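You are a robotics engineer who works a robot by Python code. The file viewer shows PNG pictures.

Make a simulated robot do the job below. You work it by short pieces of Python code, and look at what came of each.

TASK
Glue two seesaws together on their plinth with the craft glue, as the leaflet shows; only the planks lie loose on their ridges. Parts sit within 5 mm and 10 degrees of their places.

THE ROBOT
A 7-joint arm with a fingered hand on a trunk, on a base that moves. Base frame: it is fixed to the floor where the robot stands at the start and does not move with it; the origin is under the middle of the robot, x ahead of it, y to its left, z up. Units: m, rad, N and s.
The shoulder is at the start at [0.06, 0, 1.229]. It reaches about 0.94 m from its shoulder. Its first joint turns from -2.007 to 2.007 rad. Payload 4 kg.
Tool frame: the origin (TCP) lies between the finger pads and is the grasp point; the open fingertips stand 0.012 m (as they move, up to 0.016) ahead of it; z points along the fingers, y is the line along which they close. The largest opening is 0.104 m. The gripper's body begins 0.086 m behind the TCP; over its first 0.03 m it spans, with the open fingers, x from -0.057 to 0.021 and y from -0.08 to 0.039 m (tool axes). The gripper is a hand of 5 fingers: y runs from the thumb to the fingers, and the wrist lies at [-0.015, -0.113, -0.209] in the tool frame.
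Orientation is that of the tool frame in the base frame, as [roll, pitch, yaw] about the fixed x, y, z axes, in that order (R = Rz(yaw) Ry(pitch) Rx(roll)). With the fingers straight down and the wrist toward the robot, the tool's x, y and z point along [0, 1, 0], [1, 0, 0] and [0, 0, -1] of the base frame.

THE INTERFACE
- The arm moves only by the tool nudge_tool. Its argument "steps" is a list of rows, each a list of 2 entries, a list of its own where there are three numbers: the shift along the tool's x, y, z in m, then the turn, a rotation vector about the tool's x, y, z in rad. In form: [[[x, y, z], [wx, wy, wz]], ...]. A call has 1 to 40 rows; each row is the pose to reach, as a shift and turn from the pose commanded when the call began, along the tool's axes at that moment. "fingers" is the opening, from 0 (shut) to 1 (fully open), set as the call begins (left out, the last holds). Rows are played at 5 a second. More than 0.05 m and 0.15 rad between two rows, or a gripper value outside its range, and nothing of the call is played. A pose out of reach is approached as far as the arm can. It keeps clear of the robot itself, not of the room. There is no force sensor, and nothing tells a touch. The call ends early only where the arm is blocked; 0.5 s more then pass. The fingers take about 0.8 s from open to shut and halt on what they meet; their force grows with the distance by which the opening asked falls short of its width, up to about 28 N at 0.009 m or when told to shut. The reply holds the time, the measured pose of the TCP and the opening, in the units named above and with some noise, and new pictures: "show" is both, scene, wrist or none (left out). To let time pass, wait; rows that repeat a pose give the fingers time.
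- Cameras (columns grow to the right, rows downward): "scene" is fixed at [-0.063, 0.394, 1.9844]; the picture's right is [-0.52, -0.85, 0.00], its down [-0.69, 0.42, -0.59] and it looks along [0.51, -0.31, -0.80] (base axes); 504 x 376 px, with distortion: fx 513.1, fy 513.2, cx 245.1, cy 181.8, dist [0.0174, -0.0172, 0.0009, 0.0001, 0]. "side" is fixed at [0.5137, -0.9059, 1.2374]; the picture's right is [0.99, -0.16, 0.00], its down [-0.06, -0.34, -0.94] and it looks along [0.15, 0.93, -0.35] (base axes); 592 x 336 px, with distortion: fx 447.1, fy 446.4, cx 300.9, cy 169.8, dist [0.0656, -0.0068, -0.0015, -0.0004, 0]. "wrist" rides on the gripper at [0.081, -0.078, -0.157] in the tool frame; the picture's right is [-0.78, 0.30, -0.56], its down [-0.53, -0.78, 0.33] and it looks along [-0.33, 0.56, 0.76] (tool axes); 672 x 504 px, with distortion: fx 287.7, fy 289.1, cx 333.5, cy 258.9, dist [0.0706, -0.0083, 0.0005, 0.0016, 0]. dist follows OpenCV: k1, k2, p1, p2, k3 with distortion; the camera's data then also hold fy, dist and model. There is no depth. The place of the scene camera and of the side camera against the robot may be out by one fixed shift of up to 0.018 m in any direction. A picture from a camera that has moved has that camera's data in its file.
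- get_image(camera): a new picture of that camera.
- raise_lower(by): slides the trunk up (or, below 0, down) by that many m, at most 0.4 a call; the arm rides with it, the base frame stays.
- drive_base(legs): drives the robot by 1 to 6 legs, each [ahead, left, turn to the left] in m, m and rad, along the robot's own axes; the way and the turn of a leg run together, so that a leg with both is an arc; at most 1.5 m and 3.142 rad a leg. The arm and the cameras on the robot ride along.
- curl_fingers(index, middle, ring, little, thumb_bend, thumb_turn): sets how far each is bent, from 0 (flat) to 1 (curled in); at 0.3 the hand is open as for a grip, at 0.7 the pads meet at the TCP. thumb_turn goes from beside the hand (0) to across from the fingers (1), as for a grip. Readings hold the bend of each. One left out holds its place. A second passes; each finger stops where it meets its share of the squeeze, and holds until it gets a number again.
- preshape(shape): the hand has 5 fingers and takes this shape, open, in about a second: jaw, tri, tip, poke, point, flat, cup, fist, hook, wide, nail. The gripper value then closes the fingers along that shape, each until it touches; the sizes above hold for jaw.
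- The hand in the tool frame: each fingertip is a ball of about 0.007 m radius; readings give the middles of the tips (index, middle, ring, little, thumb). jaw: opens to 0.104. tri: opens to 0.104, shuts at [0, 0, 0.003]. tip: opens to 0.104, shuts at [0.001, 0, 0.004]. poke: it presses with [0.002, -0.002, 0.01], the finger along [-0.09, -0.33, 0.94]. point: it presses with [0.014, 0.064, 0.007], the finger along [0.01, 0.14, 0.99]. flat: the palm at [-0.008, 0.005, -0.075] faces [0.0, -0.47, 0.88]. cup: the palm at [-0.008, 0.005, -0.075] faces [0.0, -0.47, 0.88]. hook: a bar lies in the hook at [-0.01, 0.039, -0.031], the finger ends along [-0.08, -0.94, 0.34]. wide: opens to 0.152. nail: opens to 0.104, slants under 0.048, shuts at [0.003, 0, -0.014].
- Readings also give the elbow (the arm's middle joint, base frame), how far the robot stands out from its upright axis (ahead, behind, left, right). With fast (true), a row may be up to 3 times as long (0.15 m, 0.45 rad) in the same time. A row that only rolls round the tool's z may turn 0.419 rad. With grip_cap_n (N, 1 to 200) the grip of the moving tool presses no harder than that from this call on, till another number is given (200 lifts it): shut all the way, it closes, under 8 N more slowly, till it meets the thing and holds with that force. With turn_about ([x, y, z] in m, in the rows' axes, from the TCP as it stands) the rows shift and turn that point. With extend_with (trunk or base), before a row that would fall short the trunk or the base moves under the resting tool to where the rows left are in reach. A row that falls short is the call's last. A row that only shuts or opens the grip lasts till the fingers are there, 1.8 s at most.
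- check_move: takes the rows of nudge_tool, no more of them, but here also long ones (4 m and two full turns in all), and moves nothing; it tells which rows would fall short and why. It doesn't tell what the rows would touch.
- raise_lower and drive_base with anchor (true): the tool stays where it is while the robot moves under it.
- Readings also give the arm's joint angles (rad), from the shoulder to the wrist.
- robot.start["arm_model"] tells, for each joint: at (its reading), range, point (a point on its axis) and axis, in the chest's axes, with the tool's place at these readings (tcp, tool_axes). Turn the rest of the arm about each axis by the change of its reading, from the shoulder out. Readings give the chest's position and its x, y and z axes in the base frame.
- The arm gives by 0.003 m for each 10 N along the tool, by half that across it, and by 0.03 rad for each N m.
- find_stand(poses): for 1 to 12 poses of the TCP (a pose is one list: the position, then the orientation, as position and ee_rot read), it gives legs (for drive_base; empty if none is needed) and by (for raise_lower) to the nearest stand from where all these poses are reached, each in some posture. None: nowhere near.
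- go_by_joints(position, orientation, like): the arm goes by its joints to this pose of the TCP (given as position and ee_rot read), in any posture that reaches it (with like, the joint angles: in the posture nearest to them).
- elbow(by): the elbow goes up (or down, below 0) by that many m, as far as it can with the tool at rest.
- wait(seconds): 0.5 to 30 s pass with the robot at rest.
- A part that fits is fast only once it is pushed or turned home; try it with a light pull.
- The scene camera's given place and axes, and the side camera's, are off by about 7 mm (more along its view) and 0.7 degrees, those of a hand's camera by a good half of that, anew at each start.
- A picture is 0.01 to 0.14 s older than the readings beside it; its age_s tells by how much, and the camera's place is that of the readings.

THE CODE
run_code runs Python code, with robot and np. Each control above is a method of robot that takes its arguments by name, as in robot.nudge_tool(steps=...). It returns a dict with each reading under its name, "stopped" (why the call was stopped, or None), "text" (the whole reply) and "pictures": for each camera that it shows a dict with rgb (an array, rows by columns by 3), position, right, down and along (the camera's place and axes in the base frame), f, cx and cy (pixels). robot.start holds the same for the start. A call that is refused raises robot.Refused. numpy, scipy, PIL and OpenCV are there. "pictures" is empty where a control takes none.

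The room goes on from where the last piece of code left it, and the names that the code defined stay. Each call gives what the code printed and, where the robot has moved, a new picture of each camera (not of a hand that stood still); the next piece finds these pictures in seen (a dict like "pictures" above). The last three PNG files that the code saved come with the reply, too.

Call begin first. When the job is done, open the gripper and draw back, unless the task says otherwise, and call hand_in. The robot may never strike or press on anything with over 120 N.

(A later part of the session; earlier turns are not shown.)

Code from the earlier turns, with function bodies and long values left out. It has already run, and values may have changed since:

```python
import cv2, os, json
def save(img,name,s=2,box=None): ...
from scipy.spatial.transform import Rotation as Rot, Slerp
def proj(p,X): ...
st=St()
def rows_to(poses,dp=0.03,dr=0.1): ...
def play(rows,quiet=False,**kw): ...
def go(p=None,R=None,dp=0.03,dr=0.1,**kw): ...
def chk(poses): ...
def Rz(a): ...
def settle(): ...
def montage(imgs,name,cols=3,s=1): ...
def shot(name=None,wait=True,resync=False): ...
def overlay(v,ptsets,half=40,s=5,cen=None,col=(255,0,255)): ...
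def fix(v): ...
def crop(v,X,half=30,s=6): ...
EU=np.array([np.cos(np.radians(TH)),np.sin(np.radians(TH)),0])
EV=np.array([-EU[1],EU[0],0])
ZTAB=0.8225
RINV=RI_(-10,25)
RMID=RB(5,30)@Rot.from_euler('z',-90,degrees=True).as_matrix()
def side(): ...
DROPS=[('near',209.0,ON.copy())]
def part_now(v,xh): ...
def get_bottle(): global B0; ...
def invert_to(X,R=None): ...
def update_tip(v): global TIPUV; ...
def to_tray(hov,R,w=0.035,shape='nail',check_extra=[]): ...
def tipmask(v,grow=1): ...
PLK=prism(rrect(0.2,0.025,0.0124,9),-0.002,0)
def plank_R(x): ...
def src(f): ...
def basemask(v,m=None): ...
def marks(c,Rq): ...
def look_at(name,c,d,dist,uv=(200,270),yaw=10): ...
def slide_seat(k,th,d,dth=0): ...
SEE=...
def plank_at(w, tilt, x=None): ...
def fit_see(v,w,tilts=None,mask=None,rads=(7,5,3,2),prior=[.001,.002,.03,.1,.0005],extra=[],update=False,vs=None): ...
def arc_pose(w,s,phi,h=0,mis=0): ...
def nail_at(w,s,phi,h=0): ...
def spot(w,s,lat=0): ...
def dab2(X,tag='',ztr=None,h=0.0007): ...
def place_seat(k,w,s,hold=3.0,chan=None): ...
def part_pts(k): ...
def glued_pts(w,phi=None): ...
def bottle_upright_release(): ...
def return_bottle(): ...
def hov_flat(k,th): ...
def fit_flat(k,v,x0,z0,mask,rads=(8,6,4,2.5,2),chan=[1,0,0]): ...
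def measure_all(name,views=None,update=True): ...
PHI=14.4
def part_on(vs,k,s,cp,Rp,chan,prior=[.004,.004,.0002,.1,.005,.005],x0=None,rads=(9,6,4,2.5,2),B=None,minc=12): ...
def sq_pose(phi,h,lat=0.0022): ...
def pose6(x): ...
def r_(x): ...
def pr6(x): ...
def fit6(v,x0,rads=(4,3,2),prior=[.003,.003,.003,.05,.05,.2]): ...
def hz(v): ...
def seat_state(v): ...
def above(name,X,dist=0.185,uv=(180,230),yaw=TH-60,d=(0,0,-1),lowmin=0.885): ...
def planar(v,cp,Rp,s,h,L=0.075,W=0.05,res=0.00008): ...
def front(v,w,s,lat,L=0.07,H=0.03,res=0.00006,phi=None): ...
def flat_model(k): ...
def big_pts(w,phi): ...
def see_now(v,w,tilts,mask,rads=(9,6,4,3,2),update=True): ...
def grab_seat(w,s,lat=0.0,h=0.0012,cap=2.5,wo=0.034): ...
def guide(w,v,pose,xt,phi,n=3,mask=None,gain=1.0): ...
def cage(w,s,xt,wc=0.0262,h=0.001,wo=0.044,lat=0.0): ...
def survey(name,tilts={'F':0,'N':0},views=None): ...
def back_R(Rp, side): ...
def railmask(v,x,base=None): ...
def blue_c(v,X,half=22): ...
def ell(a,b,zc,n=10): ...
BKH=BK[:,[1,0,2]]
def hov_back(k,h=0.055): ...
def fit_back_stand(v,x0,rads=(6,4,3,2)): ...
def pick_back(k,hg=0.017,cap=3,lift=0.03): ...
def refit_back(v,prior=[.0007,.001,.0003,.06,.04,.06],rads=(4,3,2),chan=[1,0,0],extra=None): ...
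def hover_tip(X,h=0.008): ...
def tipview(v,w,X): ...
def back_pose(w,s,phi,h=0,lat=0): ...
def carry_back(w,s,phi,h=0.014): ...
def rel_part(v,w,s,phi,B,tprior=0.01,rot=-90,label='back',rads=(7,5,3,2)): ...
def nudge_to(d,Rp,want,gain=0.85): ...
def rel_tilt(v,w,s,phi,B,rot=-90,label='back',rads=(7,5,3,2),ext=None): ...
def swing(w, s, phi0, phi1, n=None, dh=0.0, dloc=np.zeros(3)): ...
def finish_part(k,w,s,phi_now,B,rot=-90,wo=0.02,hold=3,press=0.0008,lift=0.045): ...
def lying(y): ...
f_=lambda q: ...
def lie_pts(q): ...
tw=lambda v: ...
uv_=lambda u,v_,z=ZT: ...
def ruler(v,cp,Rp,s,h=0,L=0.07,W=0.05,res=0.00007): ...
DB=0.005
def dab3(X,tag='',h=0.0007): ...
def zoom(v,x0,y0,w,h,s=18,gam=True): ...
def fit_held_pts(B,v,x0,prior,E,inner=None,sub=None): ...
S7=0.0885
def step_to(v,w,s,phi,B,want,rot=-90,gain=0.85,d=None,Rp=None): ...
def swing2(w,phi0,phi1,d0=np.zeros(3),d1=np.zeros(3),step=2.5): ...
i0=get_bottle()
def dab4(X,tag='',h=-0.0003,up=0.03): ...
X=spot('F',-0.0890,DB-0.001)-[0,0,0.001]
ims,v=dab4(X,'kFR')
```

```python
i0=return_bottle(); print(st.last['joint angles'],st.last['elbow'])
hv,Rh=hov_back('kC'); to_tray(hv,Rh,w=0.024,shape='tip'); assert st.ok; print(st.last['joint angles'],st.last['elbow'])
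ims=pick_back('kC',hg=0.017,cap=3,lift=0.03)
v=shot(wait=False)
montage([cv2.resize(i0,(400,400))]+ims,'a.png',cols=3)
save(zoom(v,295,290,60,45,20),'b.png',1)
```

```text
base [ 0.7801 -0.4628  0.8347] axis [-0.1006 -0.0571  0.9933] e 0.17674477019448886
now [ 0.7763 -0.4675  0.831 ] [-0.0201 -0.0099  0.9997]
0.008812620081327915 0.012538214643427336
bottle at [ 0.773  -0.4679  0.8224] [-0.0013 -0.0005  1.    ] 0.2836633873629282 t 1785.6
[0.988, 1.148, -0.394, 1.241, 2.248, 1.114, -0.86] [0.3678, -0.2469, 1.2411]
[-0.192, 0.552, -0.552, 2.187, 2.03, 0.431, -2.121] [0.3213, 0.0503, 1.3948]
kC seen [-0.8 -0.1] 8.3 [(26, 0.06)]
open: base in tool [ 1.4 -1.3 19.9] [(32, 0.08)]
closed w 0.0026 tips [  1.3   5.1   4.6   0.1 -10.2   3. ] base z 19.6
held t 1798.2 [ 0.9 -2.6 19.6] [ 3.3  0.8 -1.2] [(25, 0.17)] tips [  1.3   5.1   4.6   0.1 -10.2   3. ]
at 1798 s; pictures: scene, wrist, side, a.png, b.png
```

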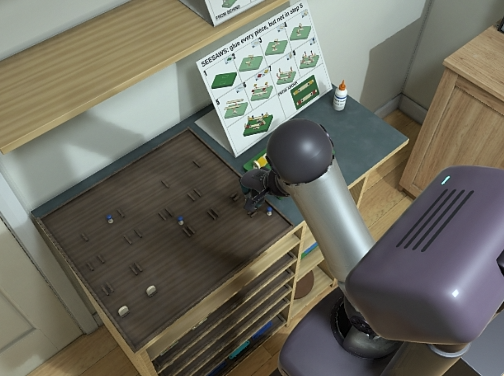

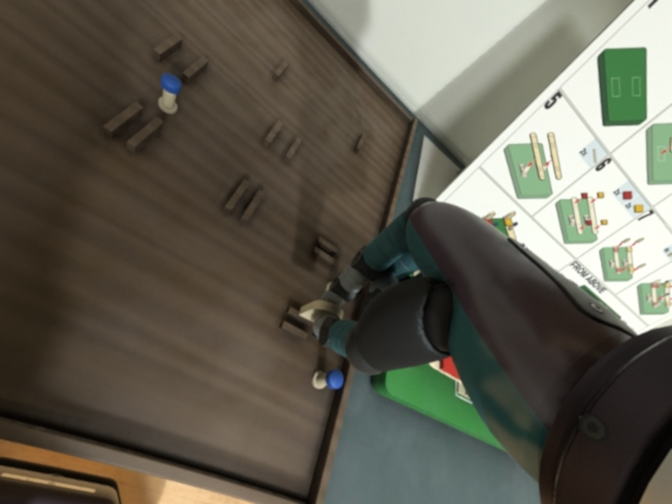

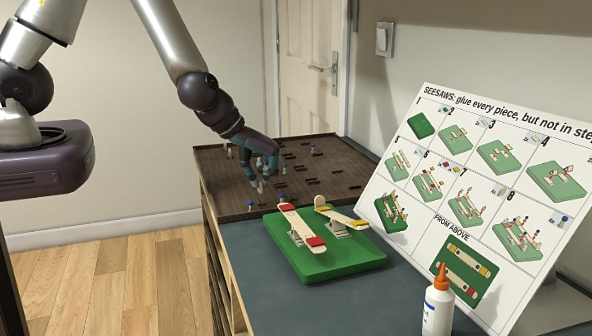

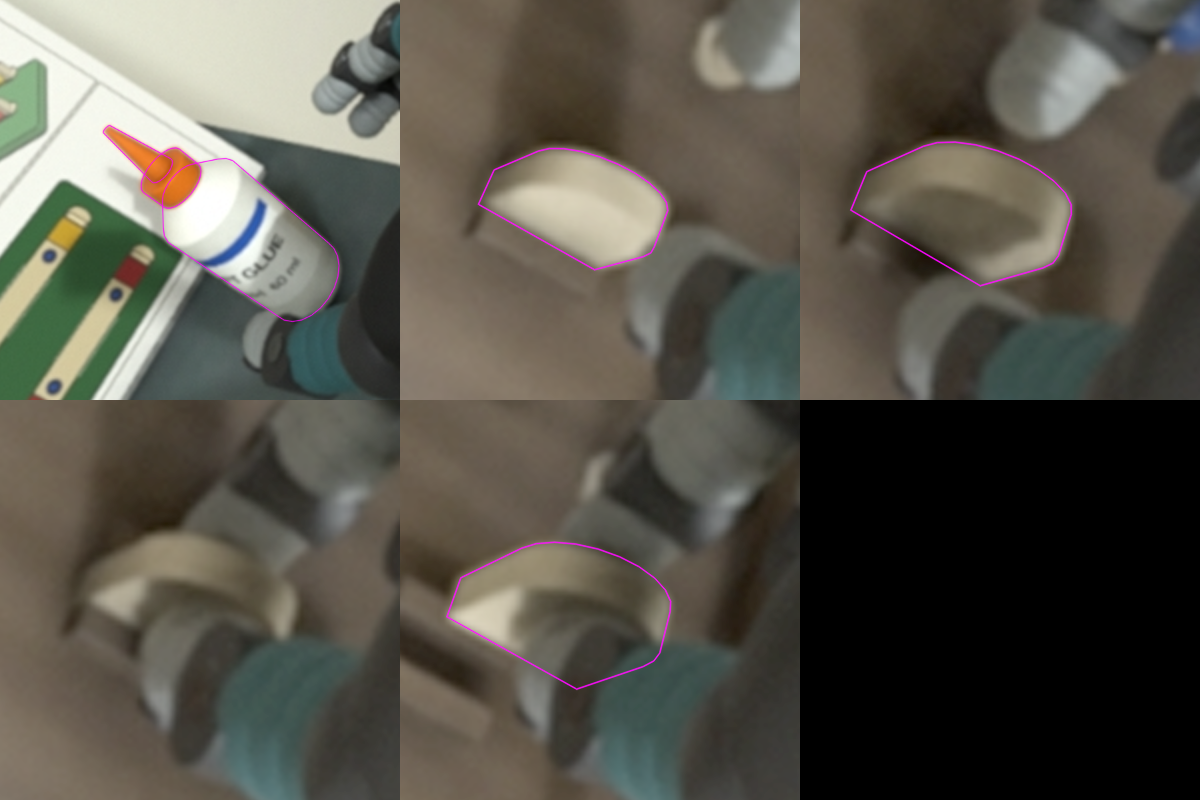

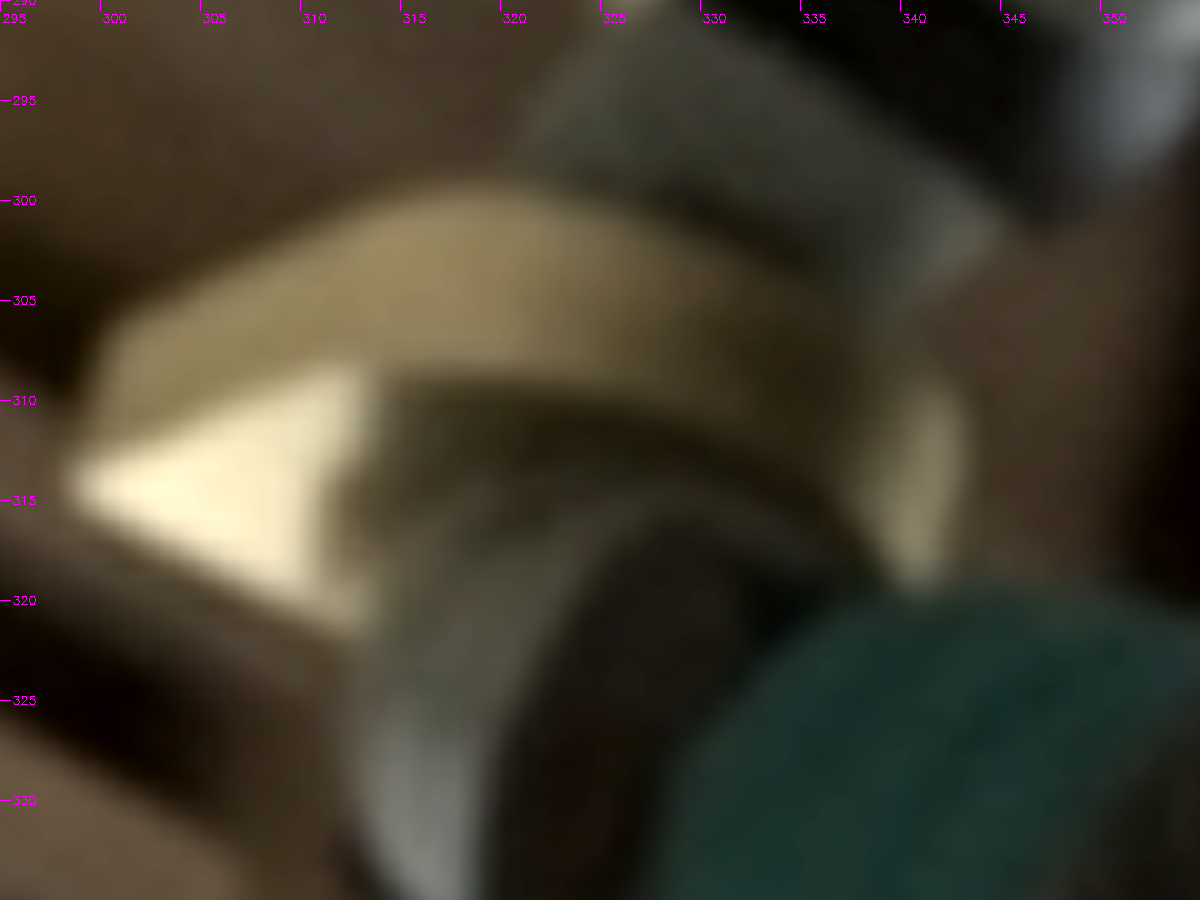

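```python
B0=np.array([0.7755,-0.467,ZTAB])
pA_,RA_=back_pose('F',-0.090,-PHI,0.016); poses=[(np.r_[st.p[:2],0.93],st.R),(np.r_[pA_[:2],0.95],RA_),(pA_,RA_)]+[back_pose('F',-0.089,ph,0) for ph in (-PHI,0,PHI)]
c_=chk(poses); print(c_)
if c_.startswith('every'):
    rows=rows_to(poses[:2],0.04,0.14); sp,sR=st.p,st.R; st.p,st.R=poses[1]; rows+=rows_to([poses[2]],0.015); st.p,st.R=sp,sR
    r=play(rows,quiet=True); print(r['joint angles'],r['elbow']); v=shot(resync=True)
    xh,rms,M=refit_back(v)
    x,d,Rp,im=rel_tilt(v,'F',-S7,-PHI,BKH)
    montage([im,zoom(v,290,285,65,55,10)],'a.png',cols=2)
```

```text
every row is in reach
fingertips at the last pose, as now bent (base frame): [[0.728, -0.292, 0.862], [0.721, -0.294, 0.92], [0.704, -0.297, 0.927], [0.693, -0.299, 0.933], [0.724, -0.276, 0.866]]
[-0.028, 0.972, -0.602, 1.396, 2.438, -0.684, -1.333] [0.4321, 0.041, 1.2957]
in hand [ 1.5 -2.6 19.7] [ 3.6 -0.  -0.9] [(19, 0.18)] tips [  1.9   6.3   4.9   1.7 -10.9   2.4]
F along -1.2 across 1.2 yaw 0.4 tilt -14.1 up -3.2 [(106, 0.21)]
   back t 1802: along -0.8 across 0.5 up 17.5 | roll 0.0 pitch 0.4 yaw 0.1
at 1802 s; pictures: scene, wrist, side, a.png
```

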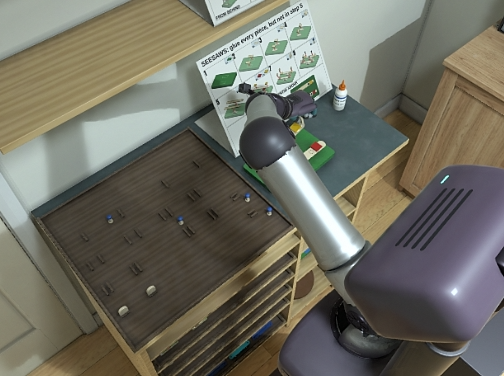

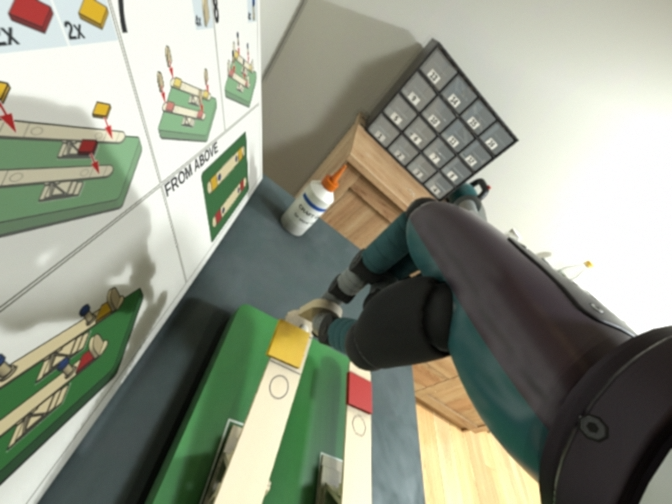

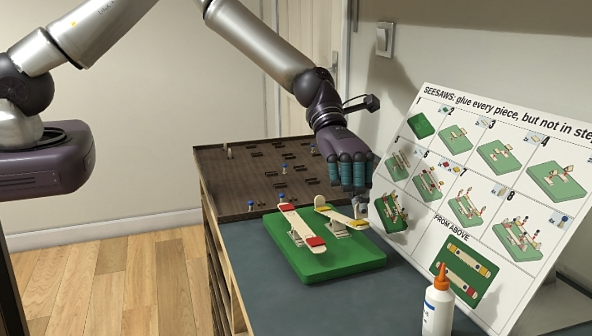

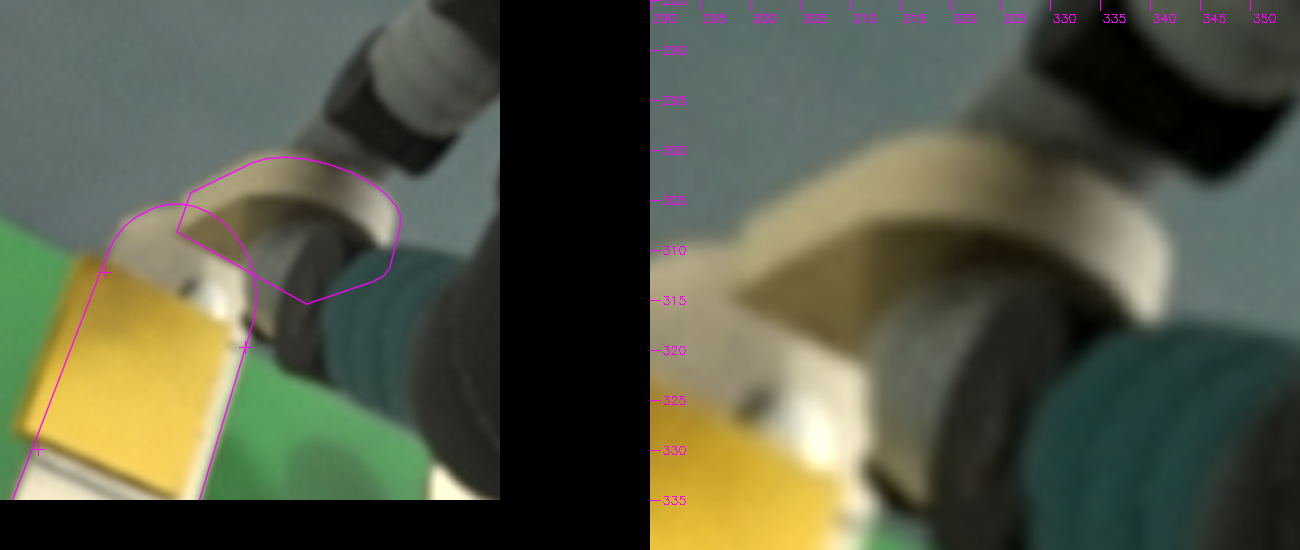

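```python
st.xh=xh; xh,rms,M=refit_back(v,prior=[.001,.001,.0003,.06,.03,.06]); st.xh=xh
c,Rq=part_now(v,st.xh); v['mask']=tipmask(v); SEE['F']['x'][4]=0
x,(cp,Rp)=fit_see(v,'F',tilts=(-PHI,),extra=[BKH@Rq.T+c]+big_pts('F',-PHI),prior=[.003,.003,.02,.02,.003],rads=(7,5,3,2))
print(Rp.T@(c-cp)*1000)
montage([overlay(v,[PLK@Rp.T+cp,M]+marks(cp,Rp),110,4,cen=np.array([280,395])),overlay(v,[PLK@Rp.T+cp,M]+marks(cp,Rp),40,11,cen=np.array([305,330]))],'a.png',cols=2)
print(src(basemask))
```

```text
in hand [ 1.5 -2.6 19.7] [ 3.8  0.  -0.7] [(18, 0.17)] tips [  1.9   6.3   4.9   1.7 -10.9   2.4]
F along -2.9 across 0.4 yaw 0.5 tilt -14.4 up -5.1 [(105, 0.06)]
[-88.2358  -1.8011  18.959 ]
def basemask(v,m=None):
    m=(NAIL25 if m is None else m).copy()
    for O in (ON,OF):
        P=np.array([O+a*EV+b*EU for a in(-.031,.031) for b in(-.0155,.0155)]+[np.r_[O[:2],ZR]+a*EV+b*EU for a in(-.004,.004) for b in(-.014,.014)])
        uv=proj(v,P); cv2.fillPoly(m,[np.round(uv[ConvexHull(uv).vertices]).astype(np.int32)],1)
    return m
at 1802 s; pictures: a.png
```

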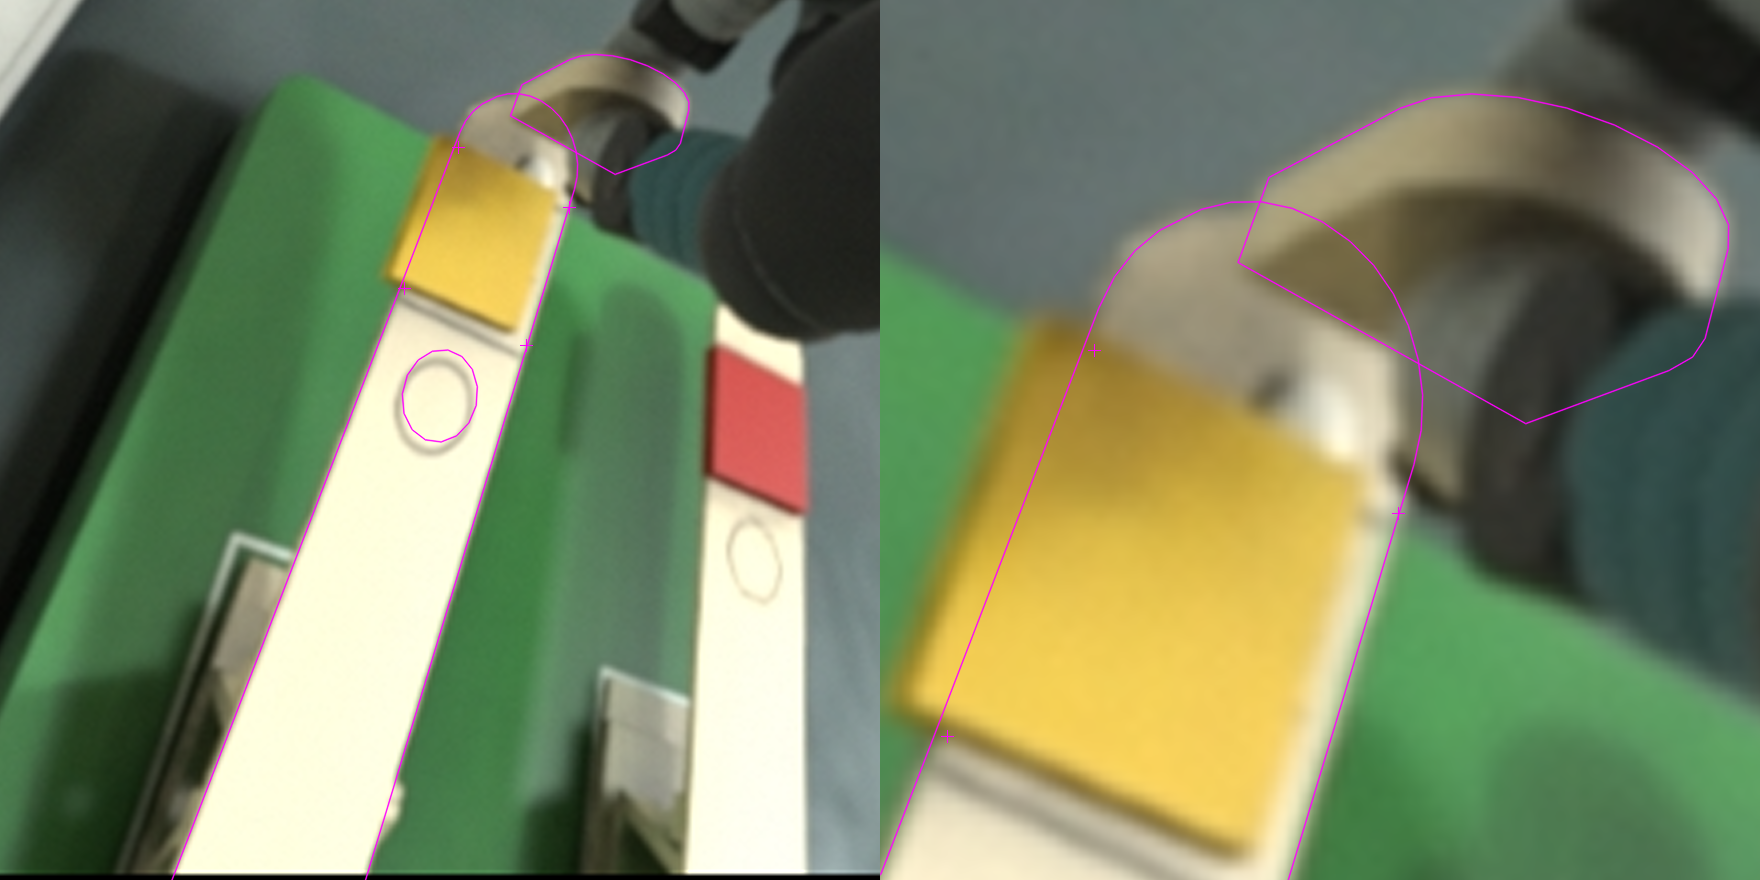

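```python
p_old=v['p']; st.last=robot.wait(seconds=0.5); v=shot(wait=False); print((v['p']-p_old)*1000,(v['p']-st.p)*1000,v['age_s'])
c,Rq=part_now(v,st.xh); v['mask']=tipmask(v)
x,(cp,Rp)=fit_see(v,'F',tilts=(-PHI,),extra=[BKH@Rq.T+c]+big_pts('F',-PHI),prior=[.003,.003,.02,.02,.003],rads=(7,5,3,2)); print(Rp.T@(c-cp)*1000)
cq,Rq_=plank_at('F',-PHI); cn,Rn=plank_at('N',0); sv=side()
montage([overlay(v,[PLK@Rq_.T+cq,PLK@Rn.T+cn]+marks(cq,Rq_)+marks(cn,Rn),110,4,cen=np.array([280,395])),overlay(sv,[PLK@Rq_.T+cq,BKH@Rq.T+c],36,12,cen=proj(sv,spot('F',-0.03))[0])],'a.png',cols=2)
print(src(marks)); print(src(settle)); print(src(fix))
```

```text
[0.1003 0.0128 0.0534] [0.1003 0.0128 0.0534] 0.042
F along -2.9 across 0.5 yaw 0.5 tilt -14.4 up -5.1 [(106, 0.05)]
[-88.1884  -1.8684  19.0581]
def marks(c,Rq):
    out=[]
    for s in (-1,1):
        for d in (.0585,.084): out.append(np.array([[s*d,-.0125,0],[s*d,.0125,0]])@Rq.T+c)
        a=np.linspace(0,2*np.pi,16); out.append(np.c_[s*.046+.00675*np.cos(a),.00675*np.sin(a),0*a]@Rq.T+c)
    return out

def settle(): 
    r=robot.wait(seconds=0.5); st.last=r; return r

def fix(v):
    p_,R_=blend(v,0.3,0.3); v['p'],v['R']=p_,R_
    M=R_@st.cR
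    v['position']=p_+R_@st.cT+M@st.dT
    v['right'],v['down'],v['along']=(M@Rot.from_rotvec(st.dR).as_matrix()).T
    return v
at 1803 s; pictures: scene, wrist, side, a.png
```

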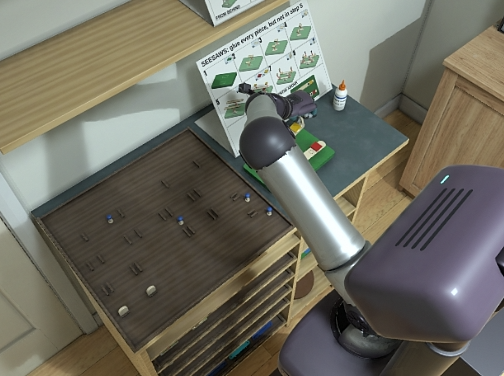

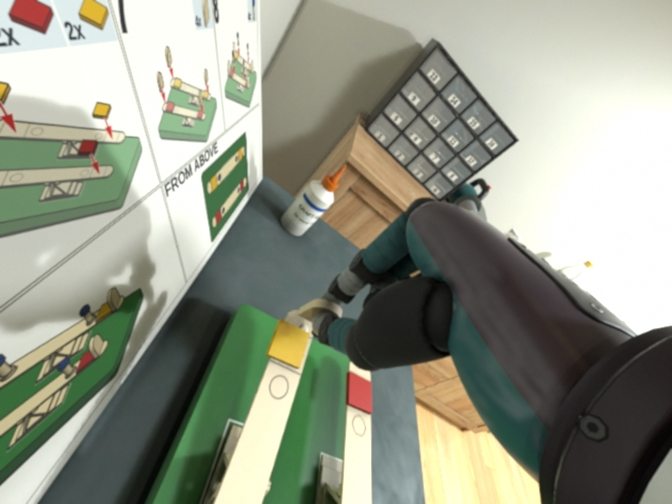

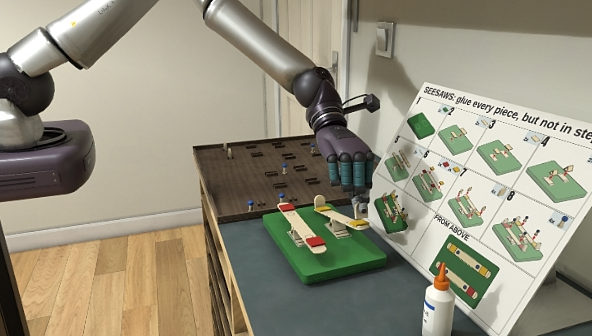

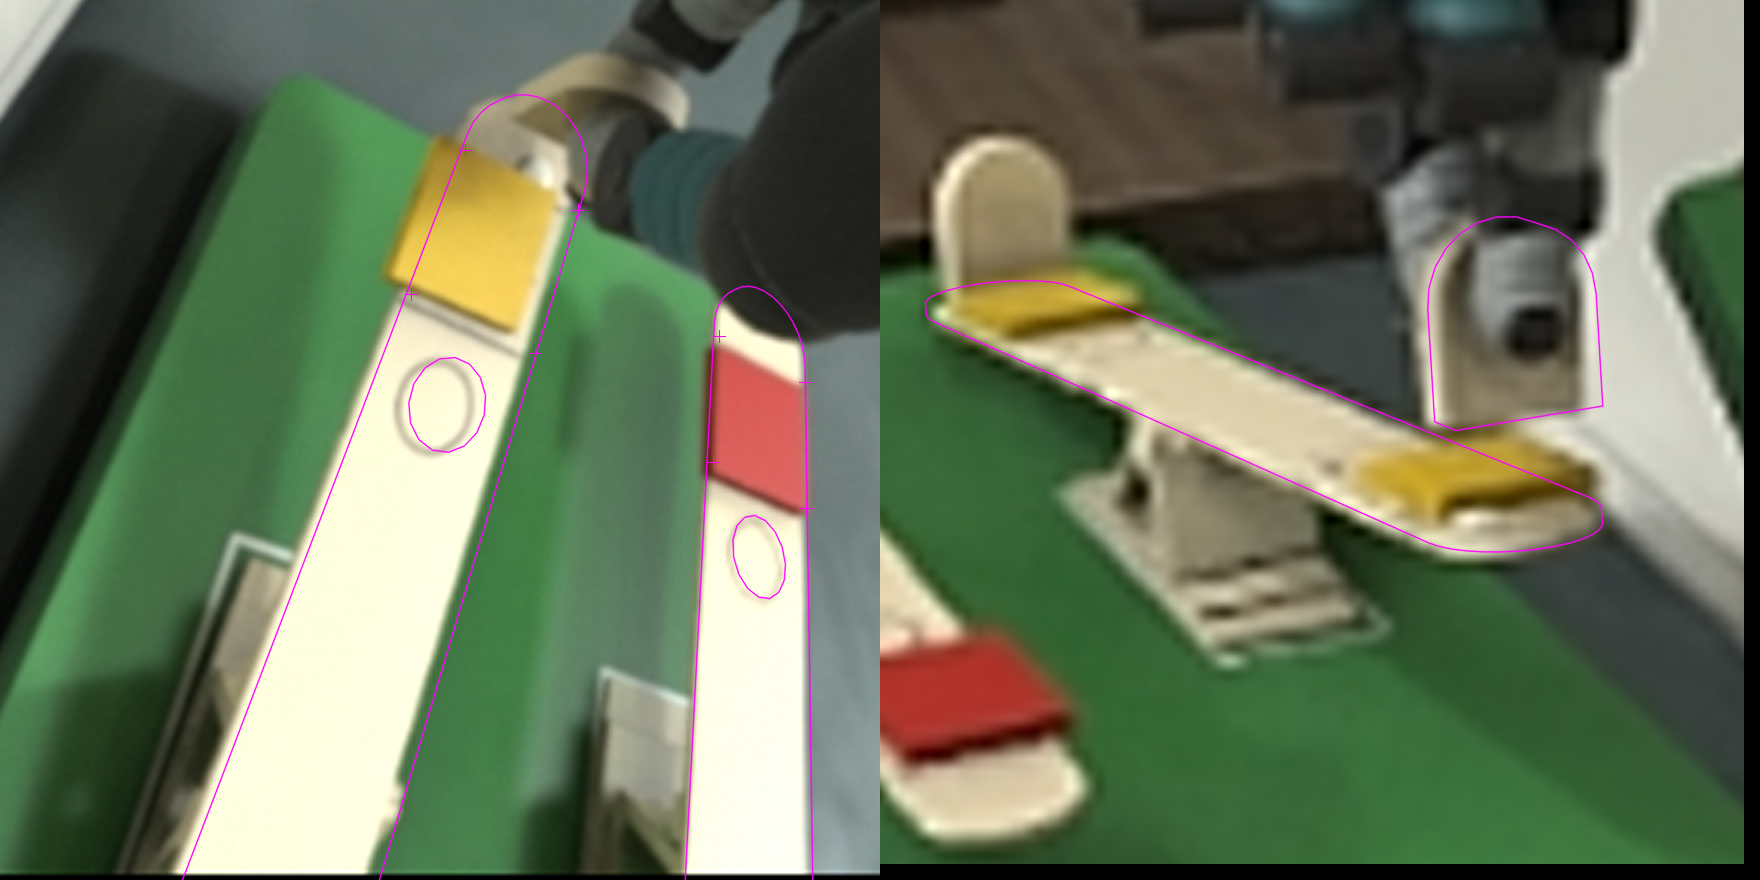

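```python
def ring(v,cp,Rp,s,rng=0.005,r0=0.0066):
    res=0.0002; L=0.03; im=planar(v,cp,Rp,s,0,L=L,W=L,res=res).astype('f4').mean(2); n=im.shape[0]
    yy,xx=np.mgrid[-45:46,-45:46]*res; rr=np.hypot(xx,yy)
    k=-np.exp(-((rr-r0)/0.0005)**2); k=k/-k.sum(); k2=np.exp(-((rr-r0-0.0014)/0.0004)**2)+np.exp(-((rr-r0+0.0014)/0.0004)**2); k=(k+k2/k2.sum()).astype('f4')
    f=cv2.filter2D(np.log(im+20),-1,k); c=n//2; h=int(rng/res); sub=f[c-h:c+h+1,c-h:c+h+1]; j,i=np.unravel_index(sub.argmax(),sub.shape)
    return -((i-h+c)*res-L/2),((j-h+c)*res-L/2),float(sub.max())
def rel2(v,w,s,phi,B,rot=-90,up=-0.0005,sr=None,label='part',show=True):
    c,Rq=part_now(v,st.xh); v['mask']=tipmask(v); SEE[w]['x'][4]=0; S=SEE[w]; keep=S['RT'].copy()
    x,(cp,Rp)=fit_see(v,w,tilts=(phi,),extra=[B@Rq.T+c]+big_pts(w,phi),prior=[.0004,.003,.004,.0005,.00003],rads=(7,5,3,2))
    cp=cp+[0,0,up]; sr=np.sign(s)*0.046 if sr is None else sr
    a,b,sc_=ring(v,cp,Rp,sr); cp=cp+Rp@np.array([a,b,0])
    d=Rp.T@(c-cp)-[s,0,0]; an=np.degrees(Rot.from_matrix(Rp.T@Rq@Rz(-rot)).as_rotvec())
    print('   %s t %.0f: along %.1f across %.1f up %.1f | roll %.1f pitch %.1f yaw %.1f | ring %.1f %.1f %.2f'%(label,v['clock'],d[0]*1e3,-d[1]*1e3,d[2]*1e3,*an,a*1e3,b*1e3,sc_))
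    im=overlay(v,[B@Rq.T+c,PLK@Rp.T+cp]+marks(cp,Rp),55,5,cen=proj(v,c*0.7+0.3*(cp+Rp[:,0]*sr))[0])
    return x,d,Rp,im
x,d,Rp,i0=rel2(v,'F',-S7,-PHI,BKH)
v=nudge_to(d,Rp,[-0.0015,0,0.0065]); v=shot(); x,d,Rp,i1=rel2(v,'F',-S7,-PHI,BKH)
montage([i0,i1,crop(side(),spot('F',-0.088),25,11)],'a.png',cols=3)
```

```text
F along 0.4 across 3.0 yaw 0.1 tilt -14.4 up -0.0 [(106, 0.47)]
   part t 1803: along -2.5 across -0.2 up 14.6 | roll 0.7 pitch -0.3 yaw -0.1 | ring 0.6 0.0 0.16
F along 0.2 across 2.9 yaw 0.3 tilt -14.4 up -0.0 [(107, 0.41)]
   part t 1804: along -2.4 across 0.3 up 7.6 | roll 0.7 pitch -0.4 yaw -0.2 | ring 1.0 0.0 0.18
at 1804 s; pictures: scene, wrist, side, a.png
```

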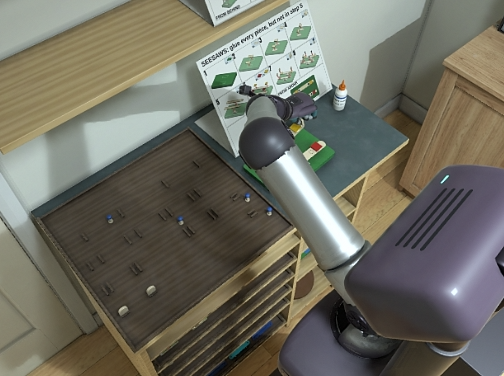

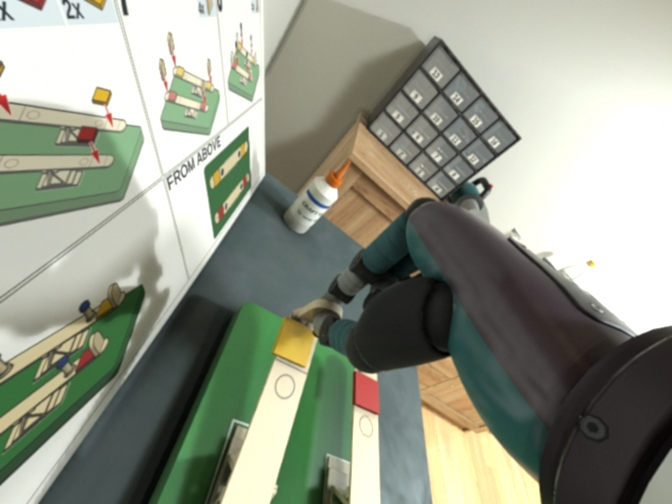

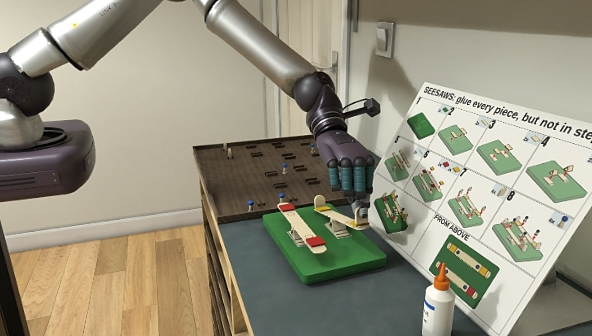

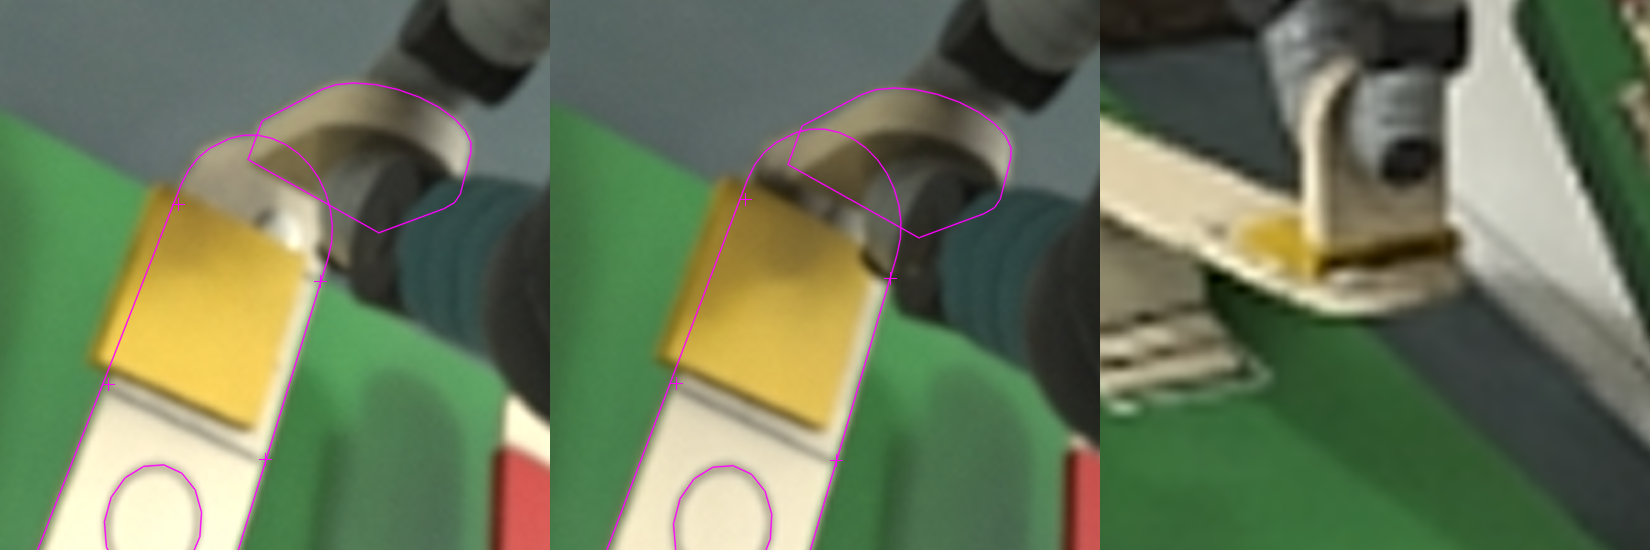

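```python
v=nudge_to(d,Rp,[-0.0012,0,0.002]); v=shot(); x,d,Rp,i0=rel2(v,'F',-S7,-PHI,BKH)
assert abs(d[0]+0.001)<0.002 and abs(d[1])<0.002
swing2('F',-PHI,0.85*PHI,d0=[0,0,-d[2]],step=3.0); v=shot(); print(st.last['joint angles'])
x,d,Rp,i1=rel2(v,'F',-S7,0.85*PHI,BKH)
c,Rq=part_now(v,st.xh); X,Rp_=arc_pose('F',-S7,PHI); print('over rest',Rp_.T@(c-X)*1000,'err',(v['p']-st.p)*1000)
sv=side(); cq,Rq_=plank_at('F',0.85*PHI)
montage([i0,i1,overlay(sv,[PLK@Rq_.T+cq,BKH@Rq.T+c],44,7)],'a.png',cols=3)
```

```text
F along 0.2 across 2.8 yaw 0.4 tilt -14.4 up -0.0 [(107, 0.42)]
   part t 1806: along -1.2 across -1.3 up 2.2 | roll 0.8 pitch -0.3 yaw -0.3 | ring -0.2 0.0 0.17
[0.513, 0.979, 0.009, 1.18, 2.532, -0.831, -1.716]
F along 0.2 across 2.0 yaw 0.3 tilt 12.2 up -0.0 [(77, 0.45)]
   part t 1810: along 0.6 across -0.3 up 0.9 | roll 0.9 pitch -0.3 yaw -0.4 | ring 0.6 0.2 0.18
over rest [ 1.309  -0.2257  3.6439] err [-0.9635  0.1593  2.4092]
at 1810 s; pictures: scene, wrist, side, a.png
```

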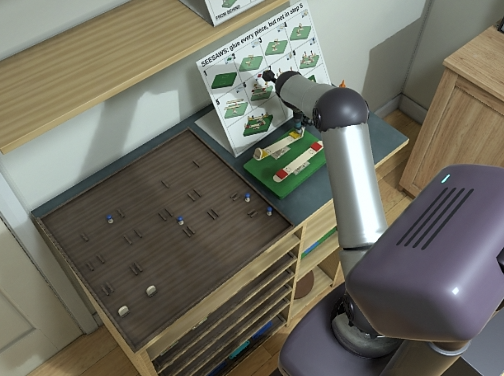

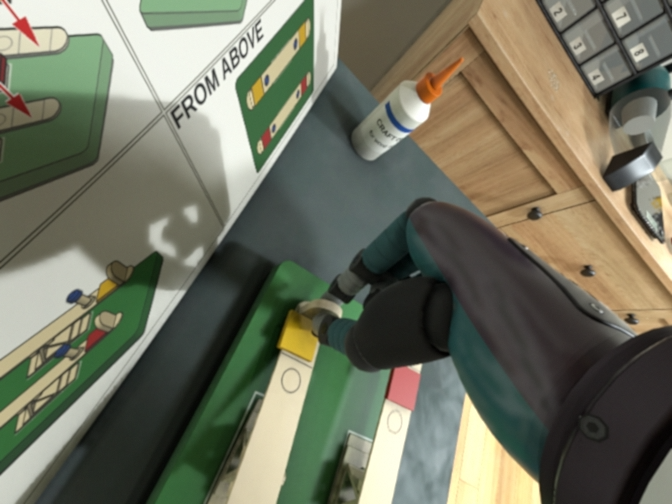

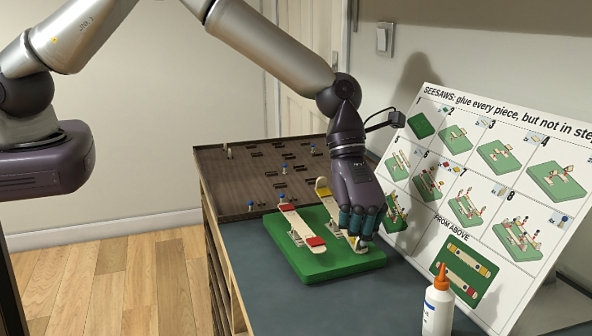

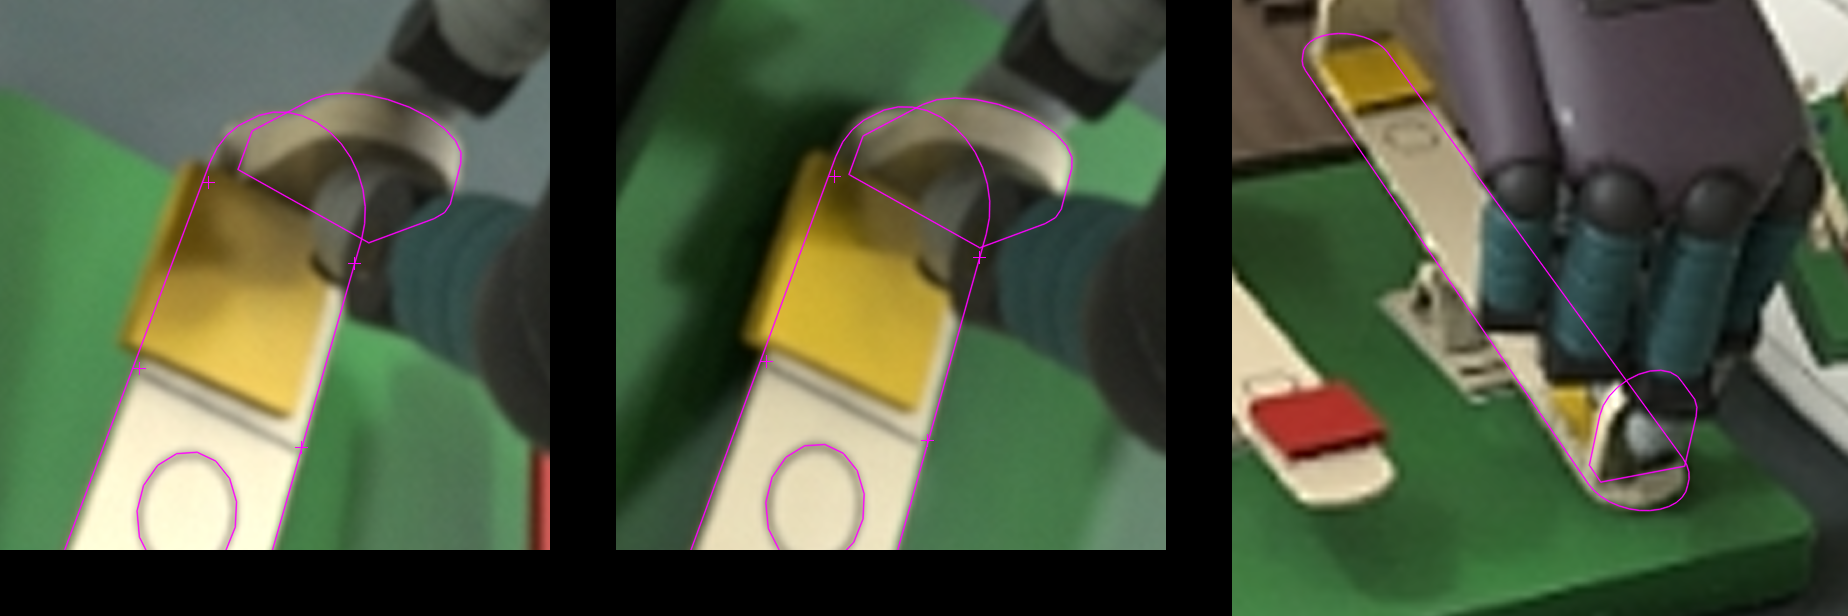

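```python
def press_state(w,s,B,rot=-90,ph=None):
    ph=-np.sign(s)*PHI if ph is None else ph
    v=shot(); x,d,Rp,im=rel2(v,w,s,ph,B,rot=rot); c,Rq=part_now(v,st.xh); X,Rp_=arc_pose(w,s,ph); h=Rp_.T@(c-X)
    print('   over rest',np.round(h*1000,1),'err',np.round(Rp_.T@(v['p']-st.p)*1000,1),'tips',np.round(v['tips'][[0,4]].ravel()*1000,1)); return v,d,h,Rp_,im
swing2('F',0.85*PHI,PHI,d1=[-0.0005,0,-0.0006])
v,d,h,Rp_,i0=press_state('F',-S7,BKH)
sv=side(); cq,Rq_=plank_at('F',PHI)
montage([i0,zoom(v,285,285,65,60,10),overlay(sv,[PLK@Rq_.T+cq],44,7)],'a.png',cols=3)
```

```text
F along 0.2 across 2.3 yaw 0.1 tilt 14.4 up -0.0 [(71, 0.24)]
   part t 1811: along 0.5 across -0.6 up 1.1 | roll 0.9 pitch -0.5 yaw -0.2 | ring 0.4 0.2 0.20
   over rest [0.8 0.1 0.6] err [0.9 1.3 3.1] tips [  1.9   6.3   4.9   0.9 -10.6   2.3]
at 1811 s; pictures: scene, wrist, side, a.png
```

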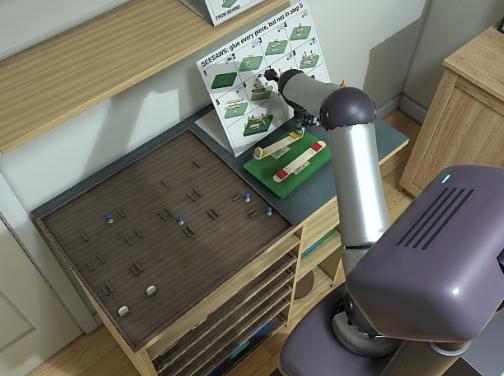

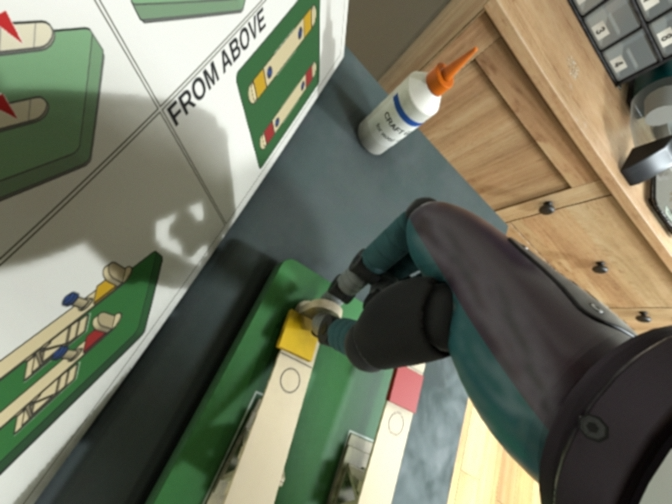

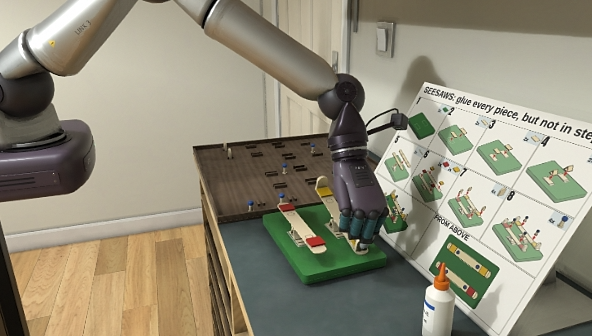

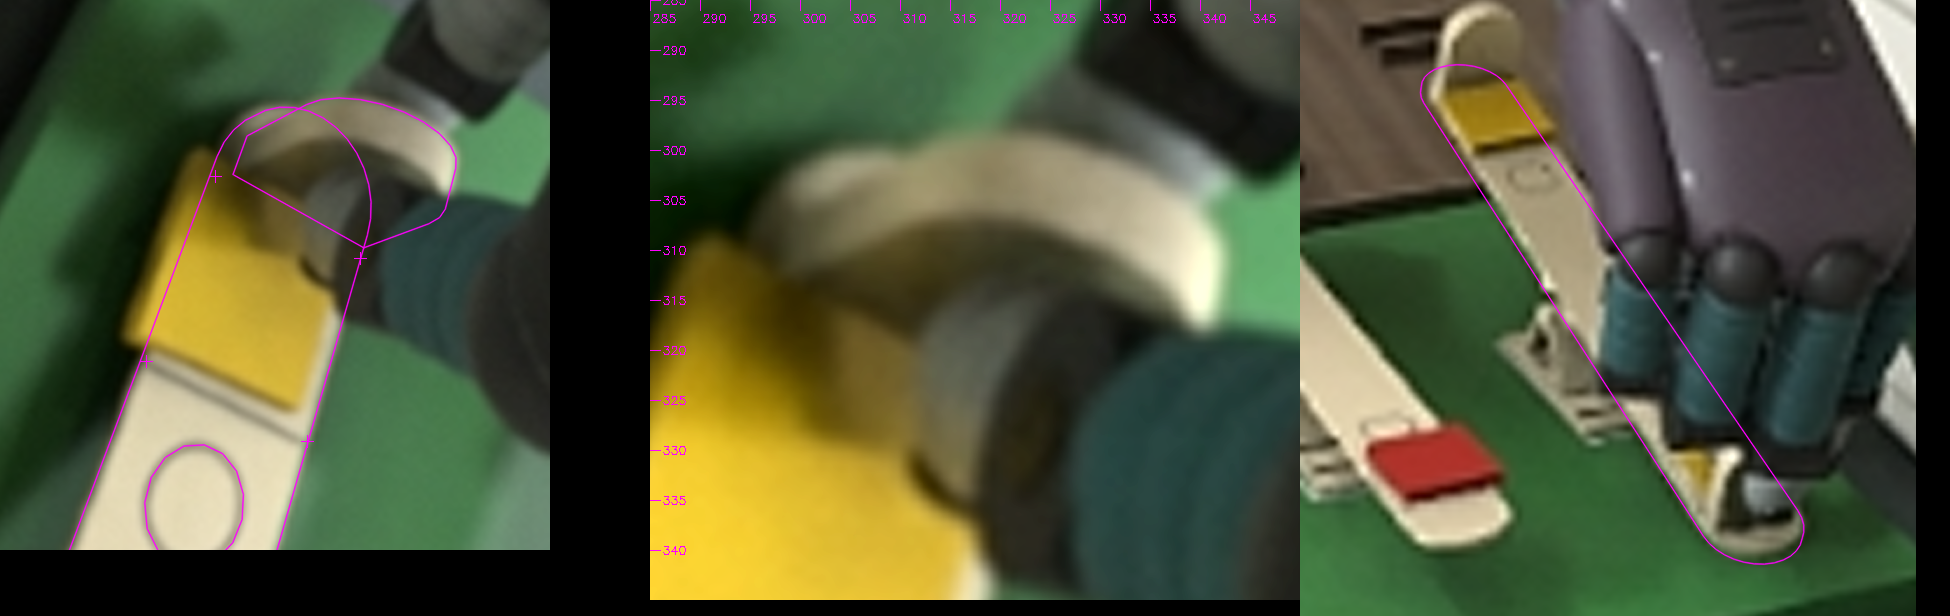

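```python
vprev=v
go(st.p-Rp_[:,2]*0.0011,quiet=True)
v,d,h,Rp_,i0=press_state('F',-S7,BKH)
sv=side()
montage([zoom(vprev,285,285,65,60,10),zoom(v,285,285,65,60,10),overlay(sv,[PLK@Rq_.T+cq],44,7)],'a.png',cols=3)
```

```text
F along 0.2 across 2.6 yaw -0.1 tilt 14.4 up -0.0 [(71, 0.3)]
   part t 1812: along 0.3 across -0.4 up -0.5 | roll 0.9 pitch -0.4 yaw -0.1 | ring 1.0 0.2 0.20
   over rest [ 1.2 -0.1 -1. ] err [1.3 1.1 2.5] tips [  1.9   6.3   4.9   0.4 -10.6   3.2]
at 1812 s; pictures: scene, wrist, side, a.png
```

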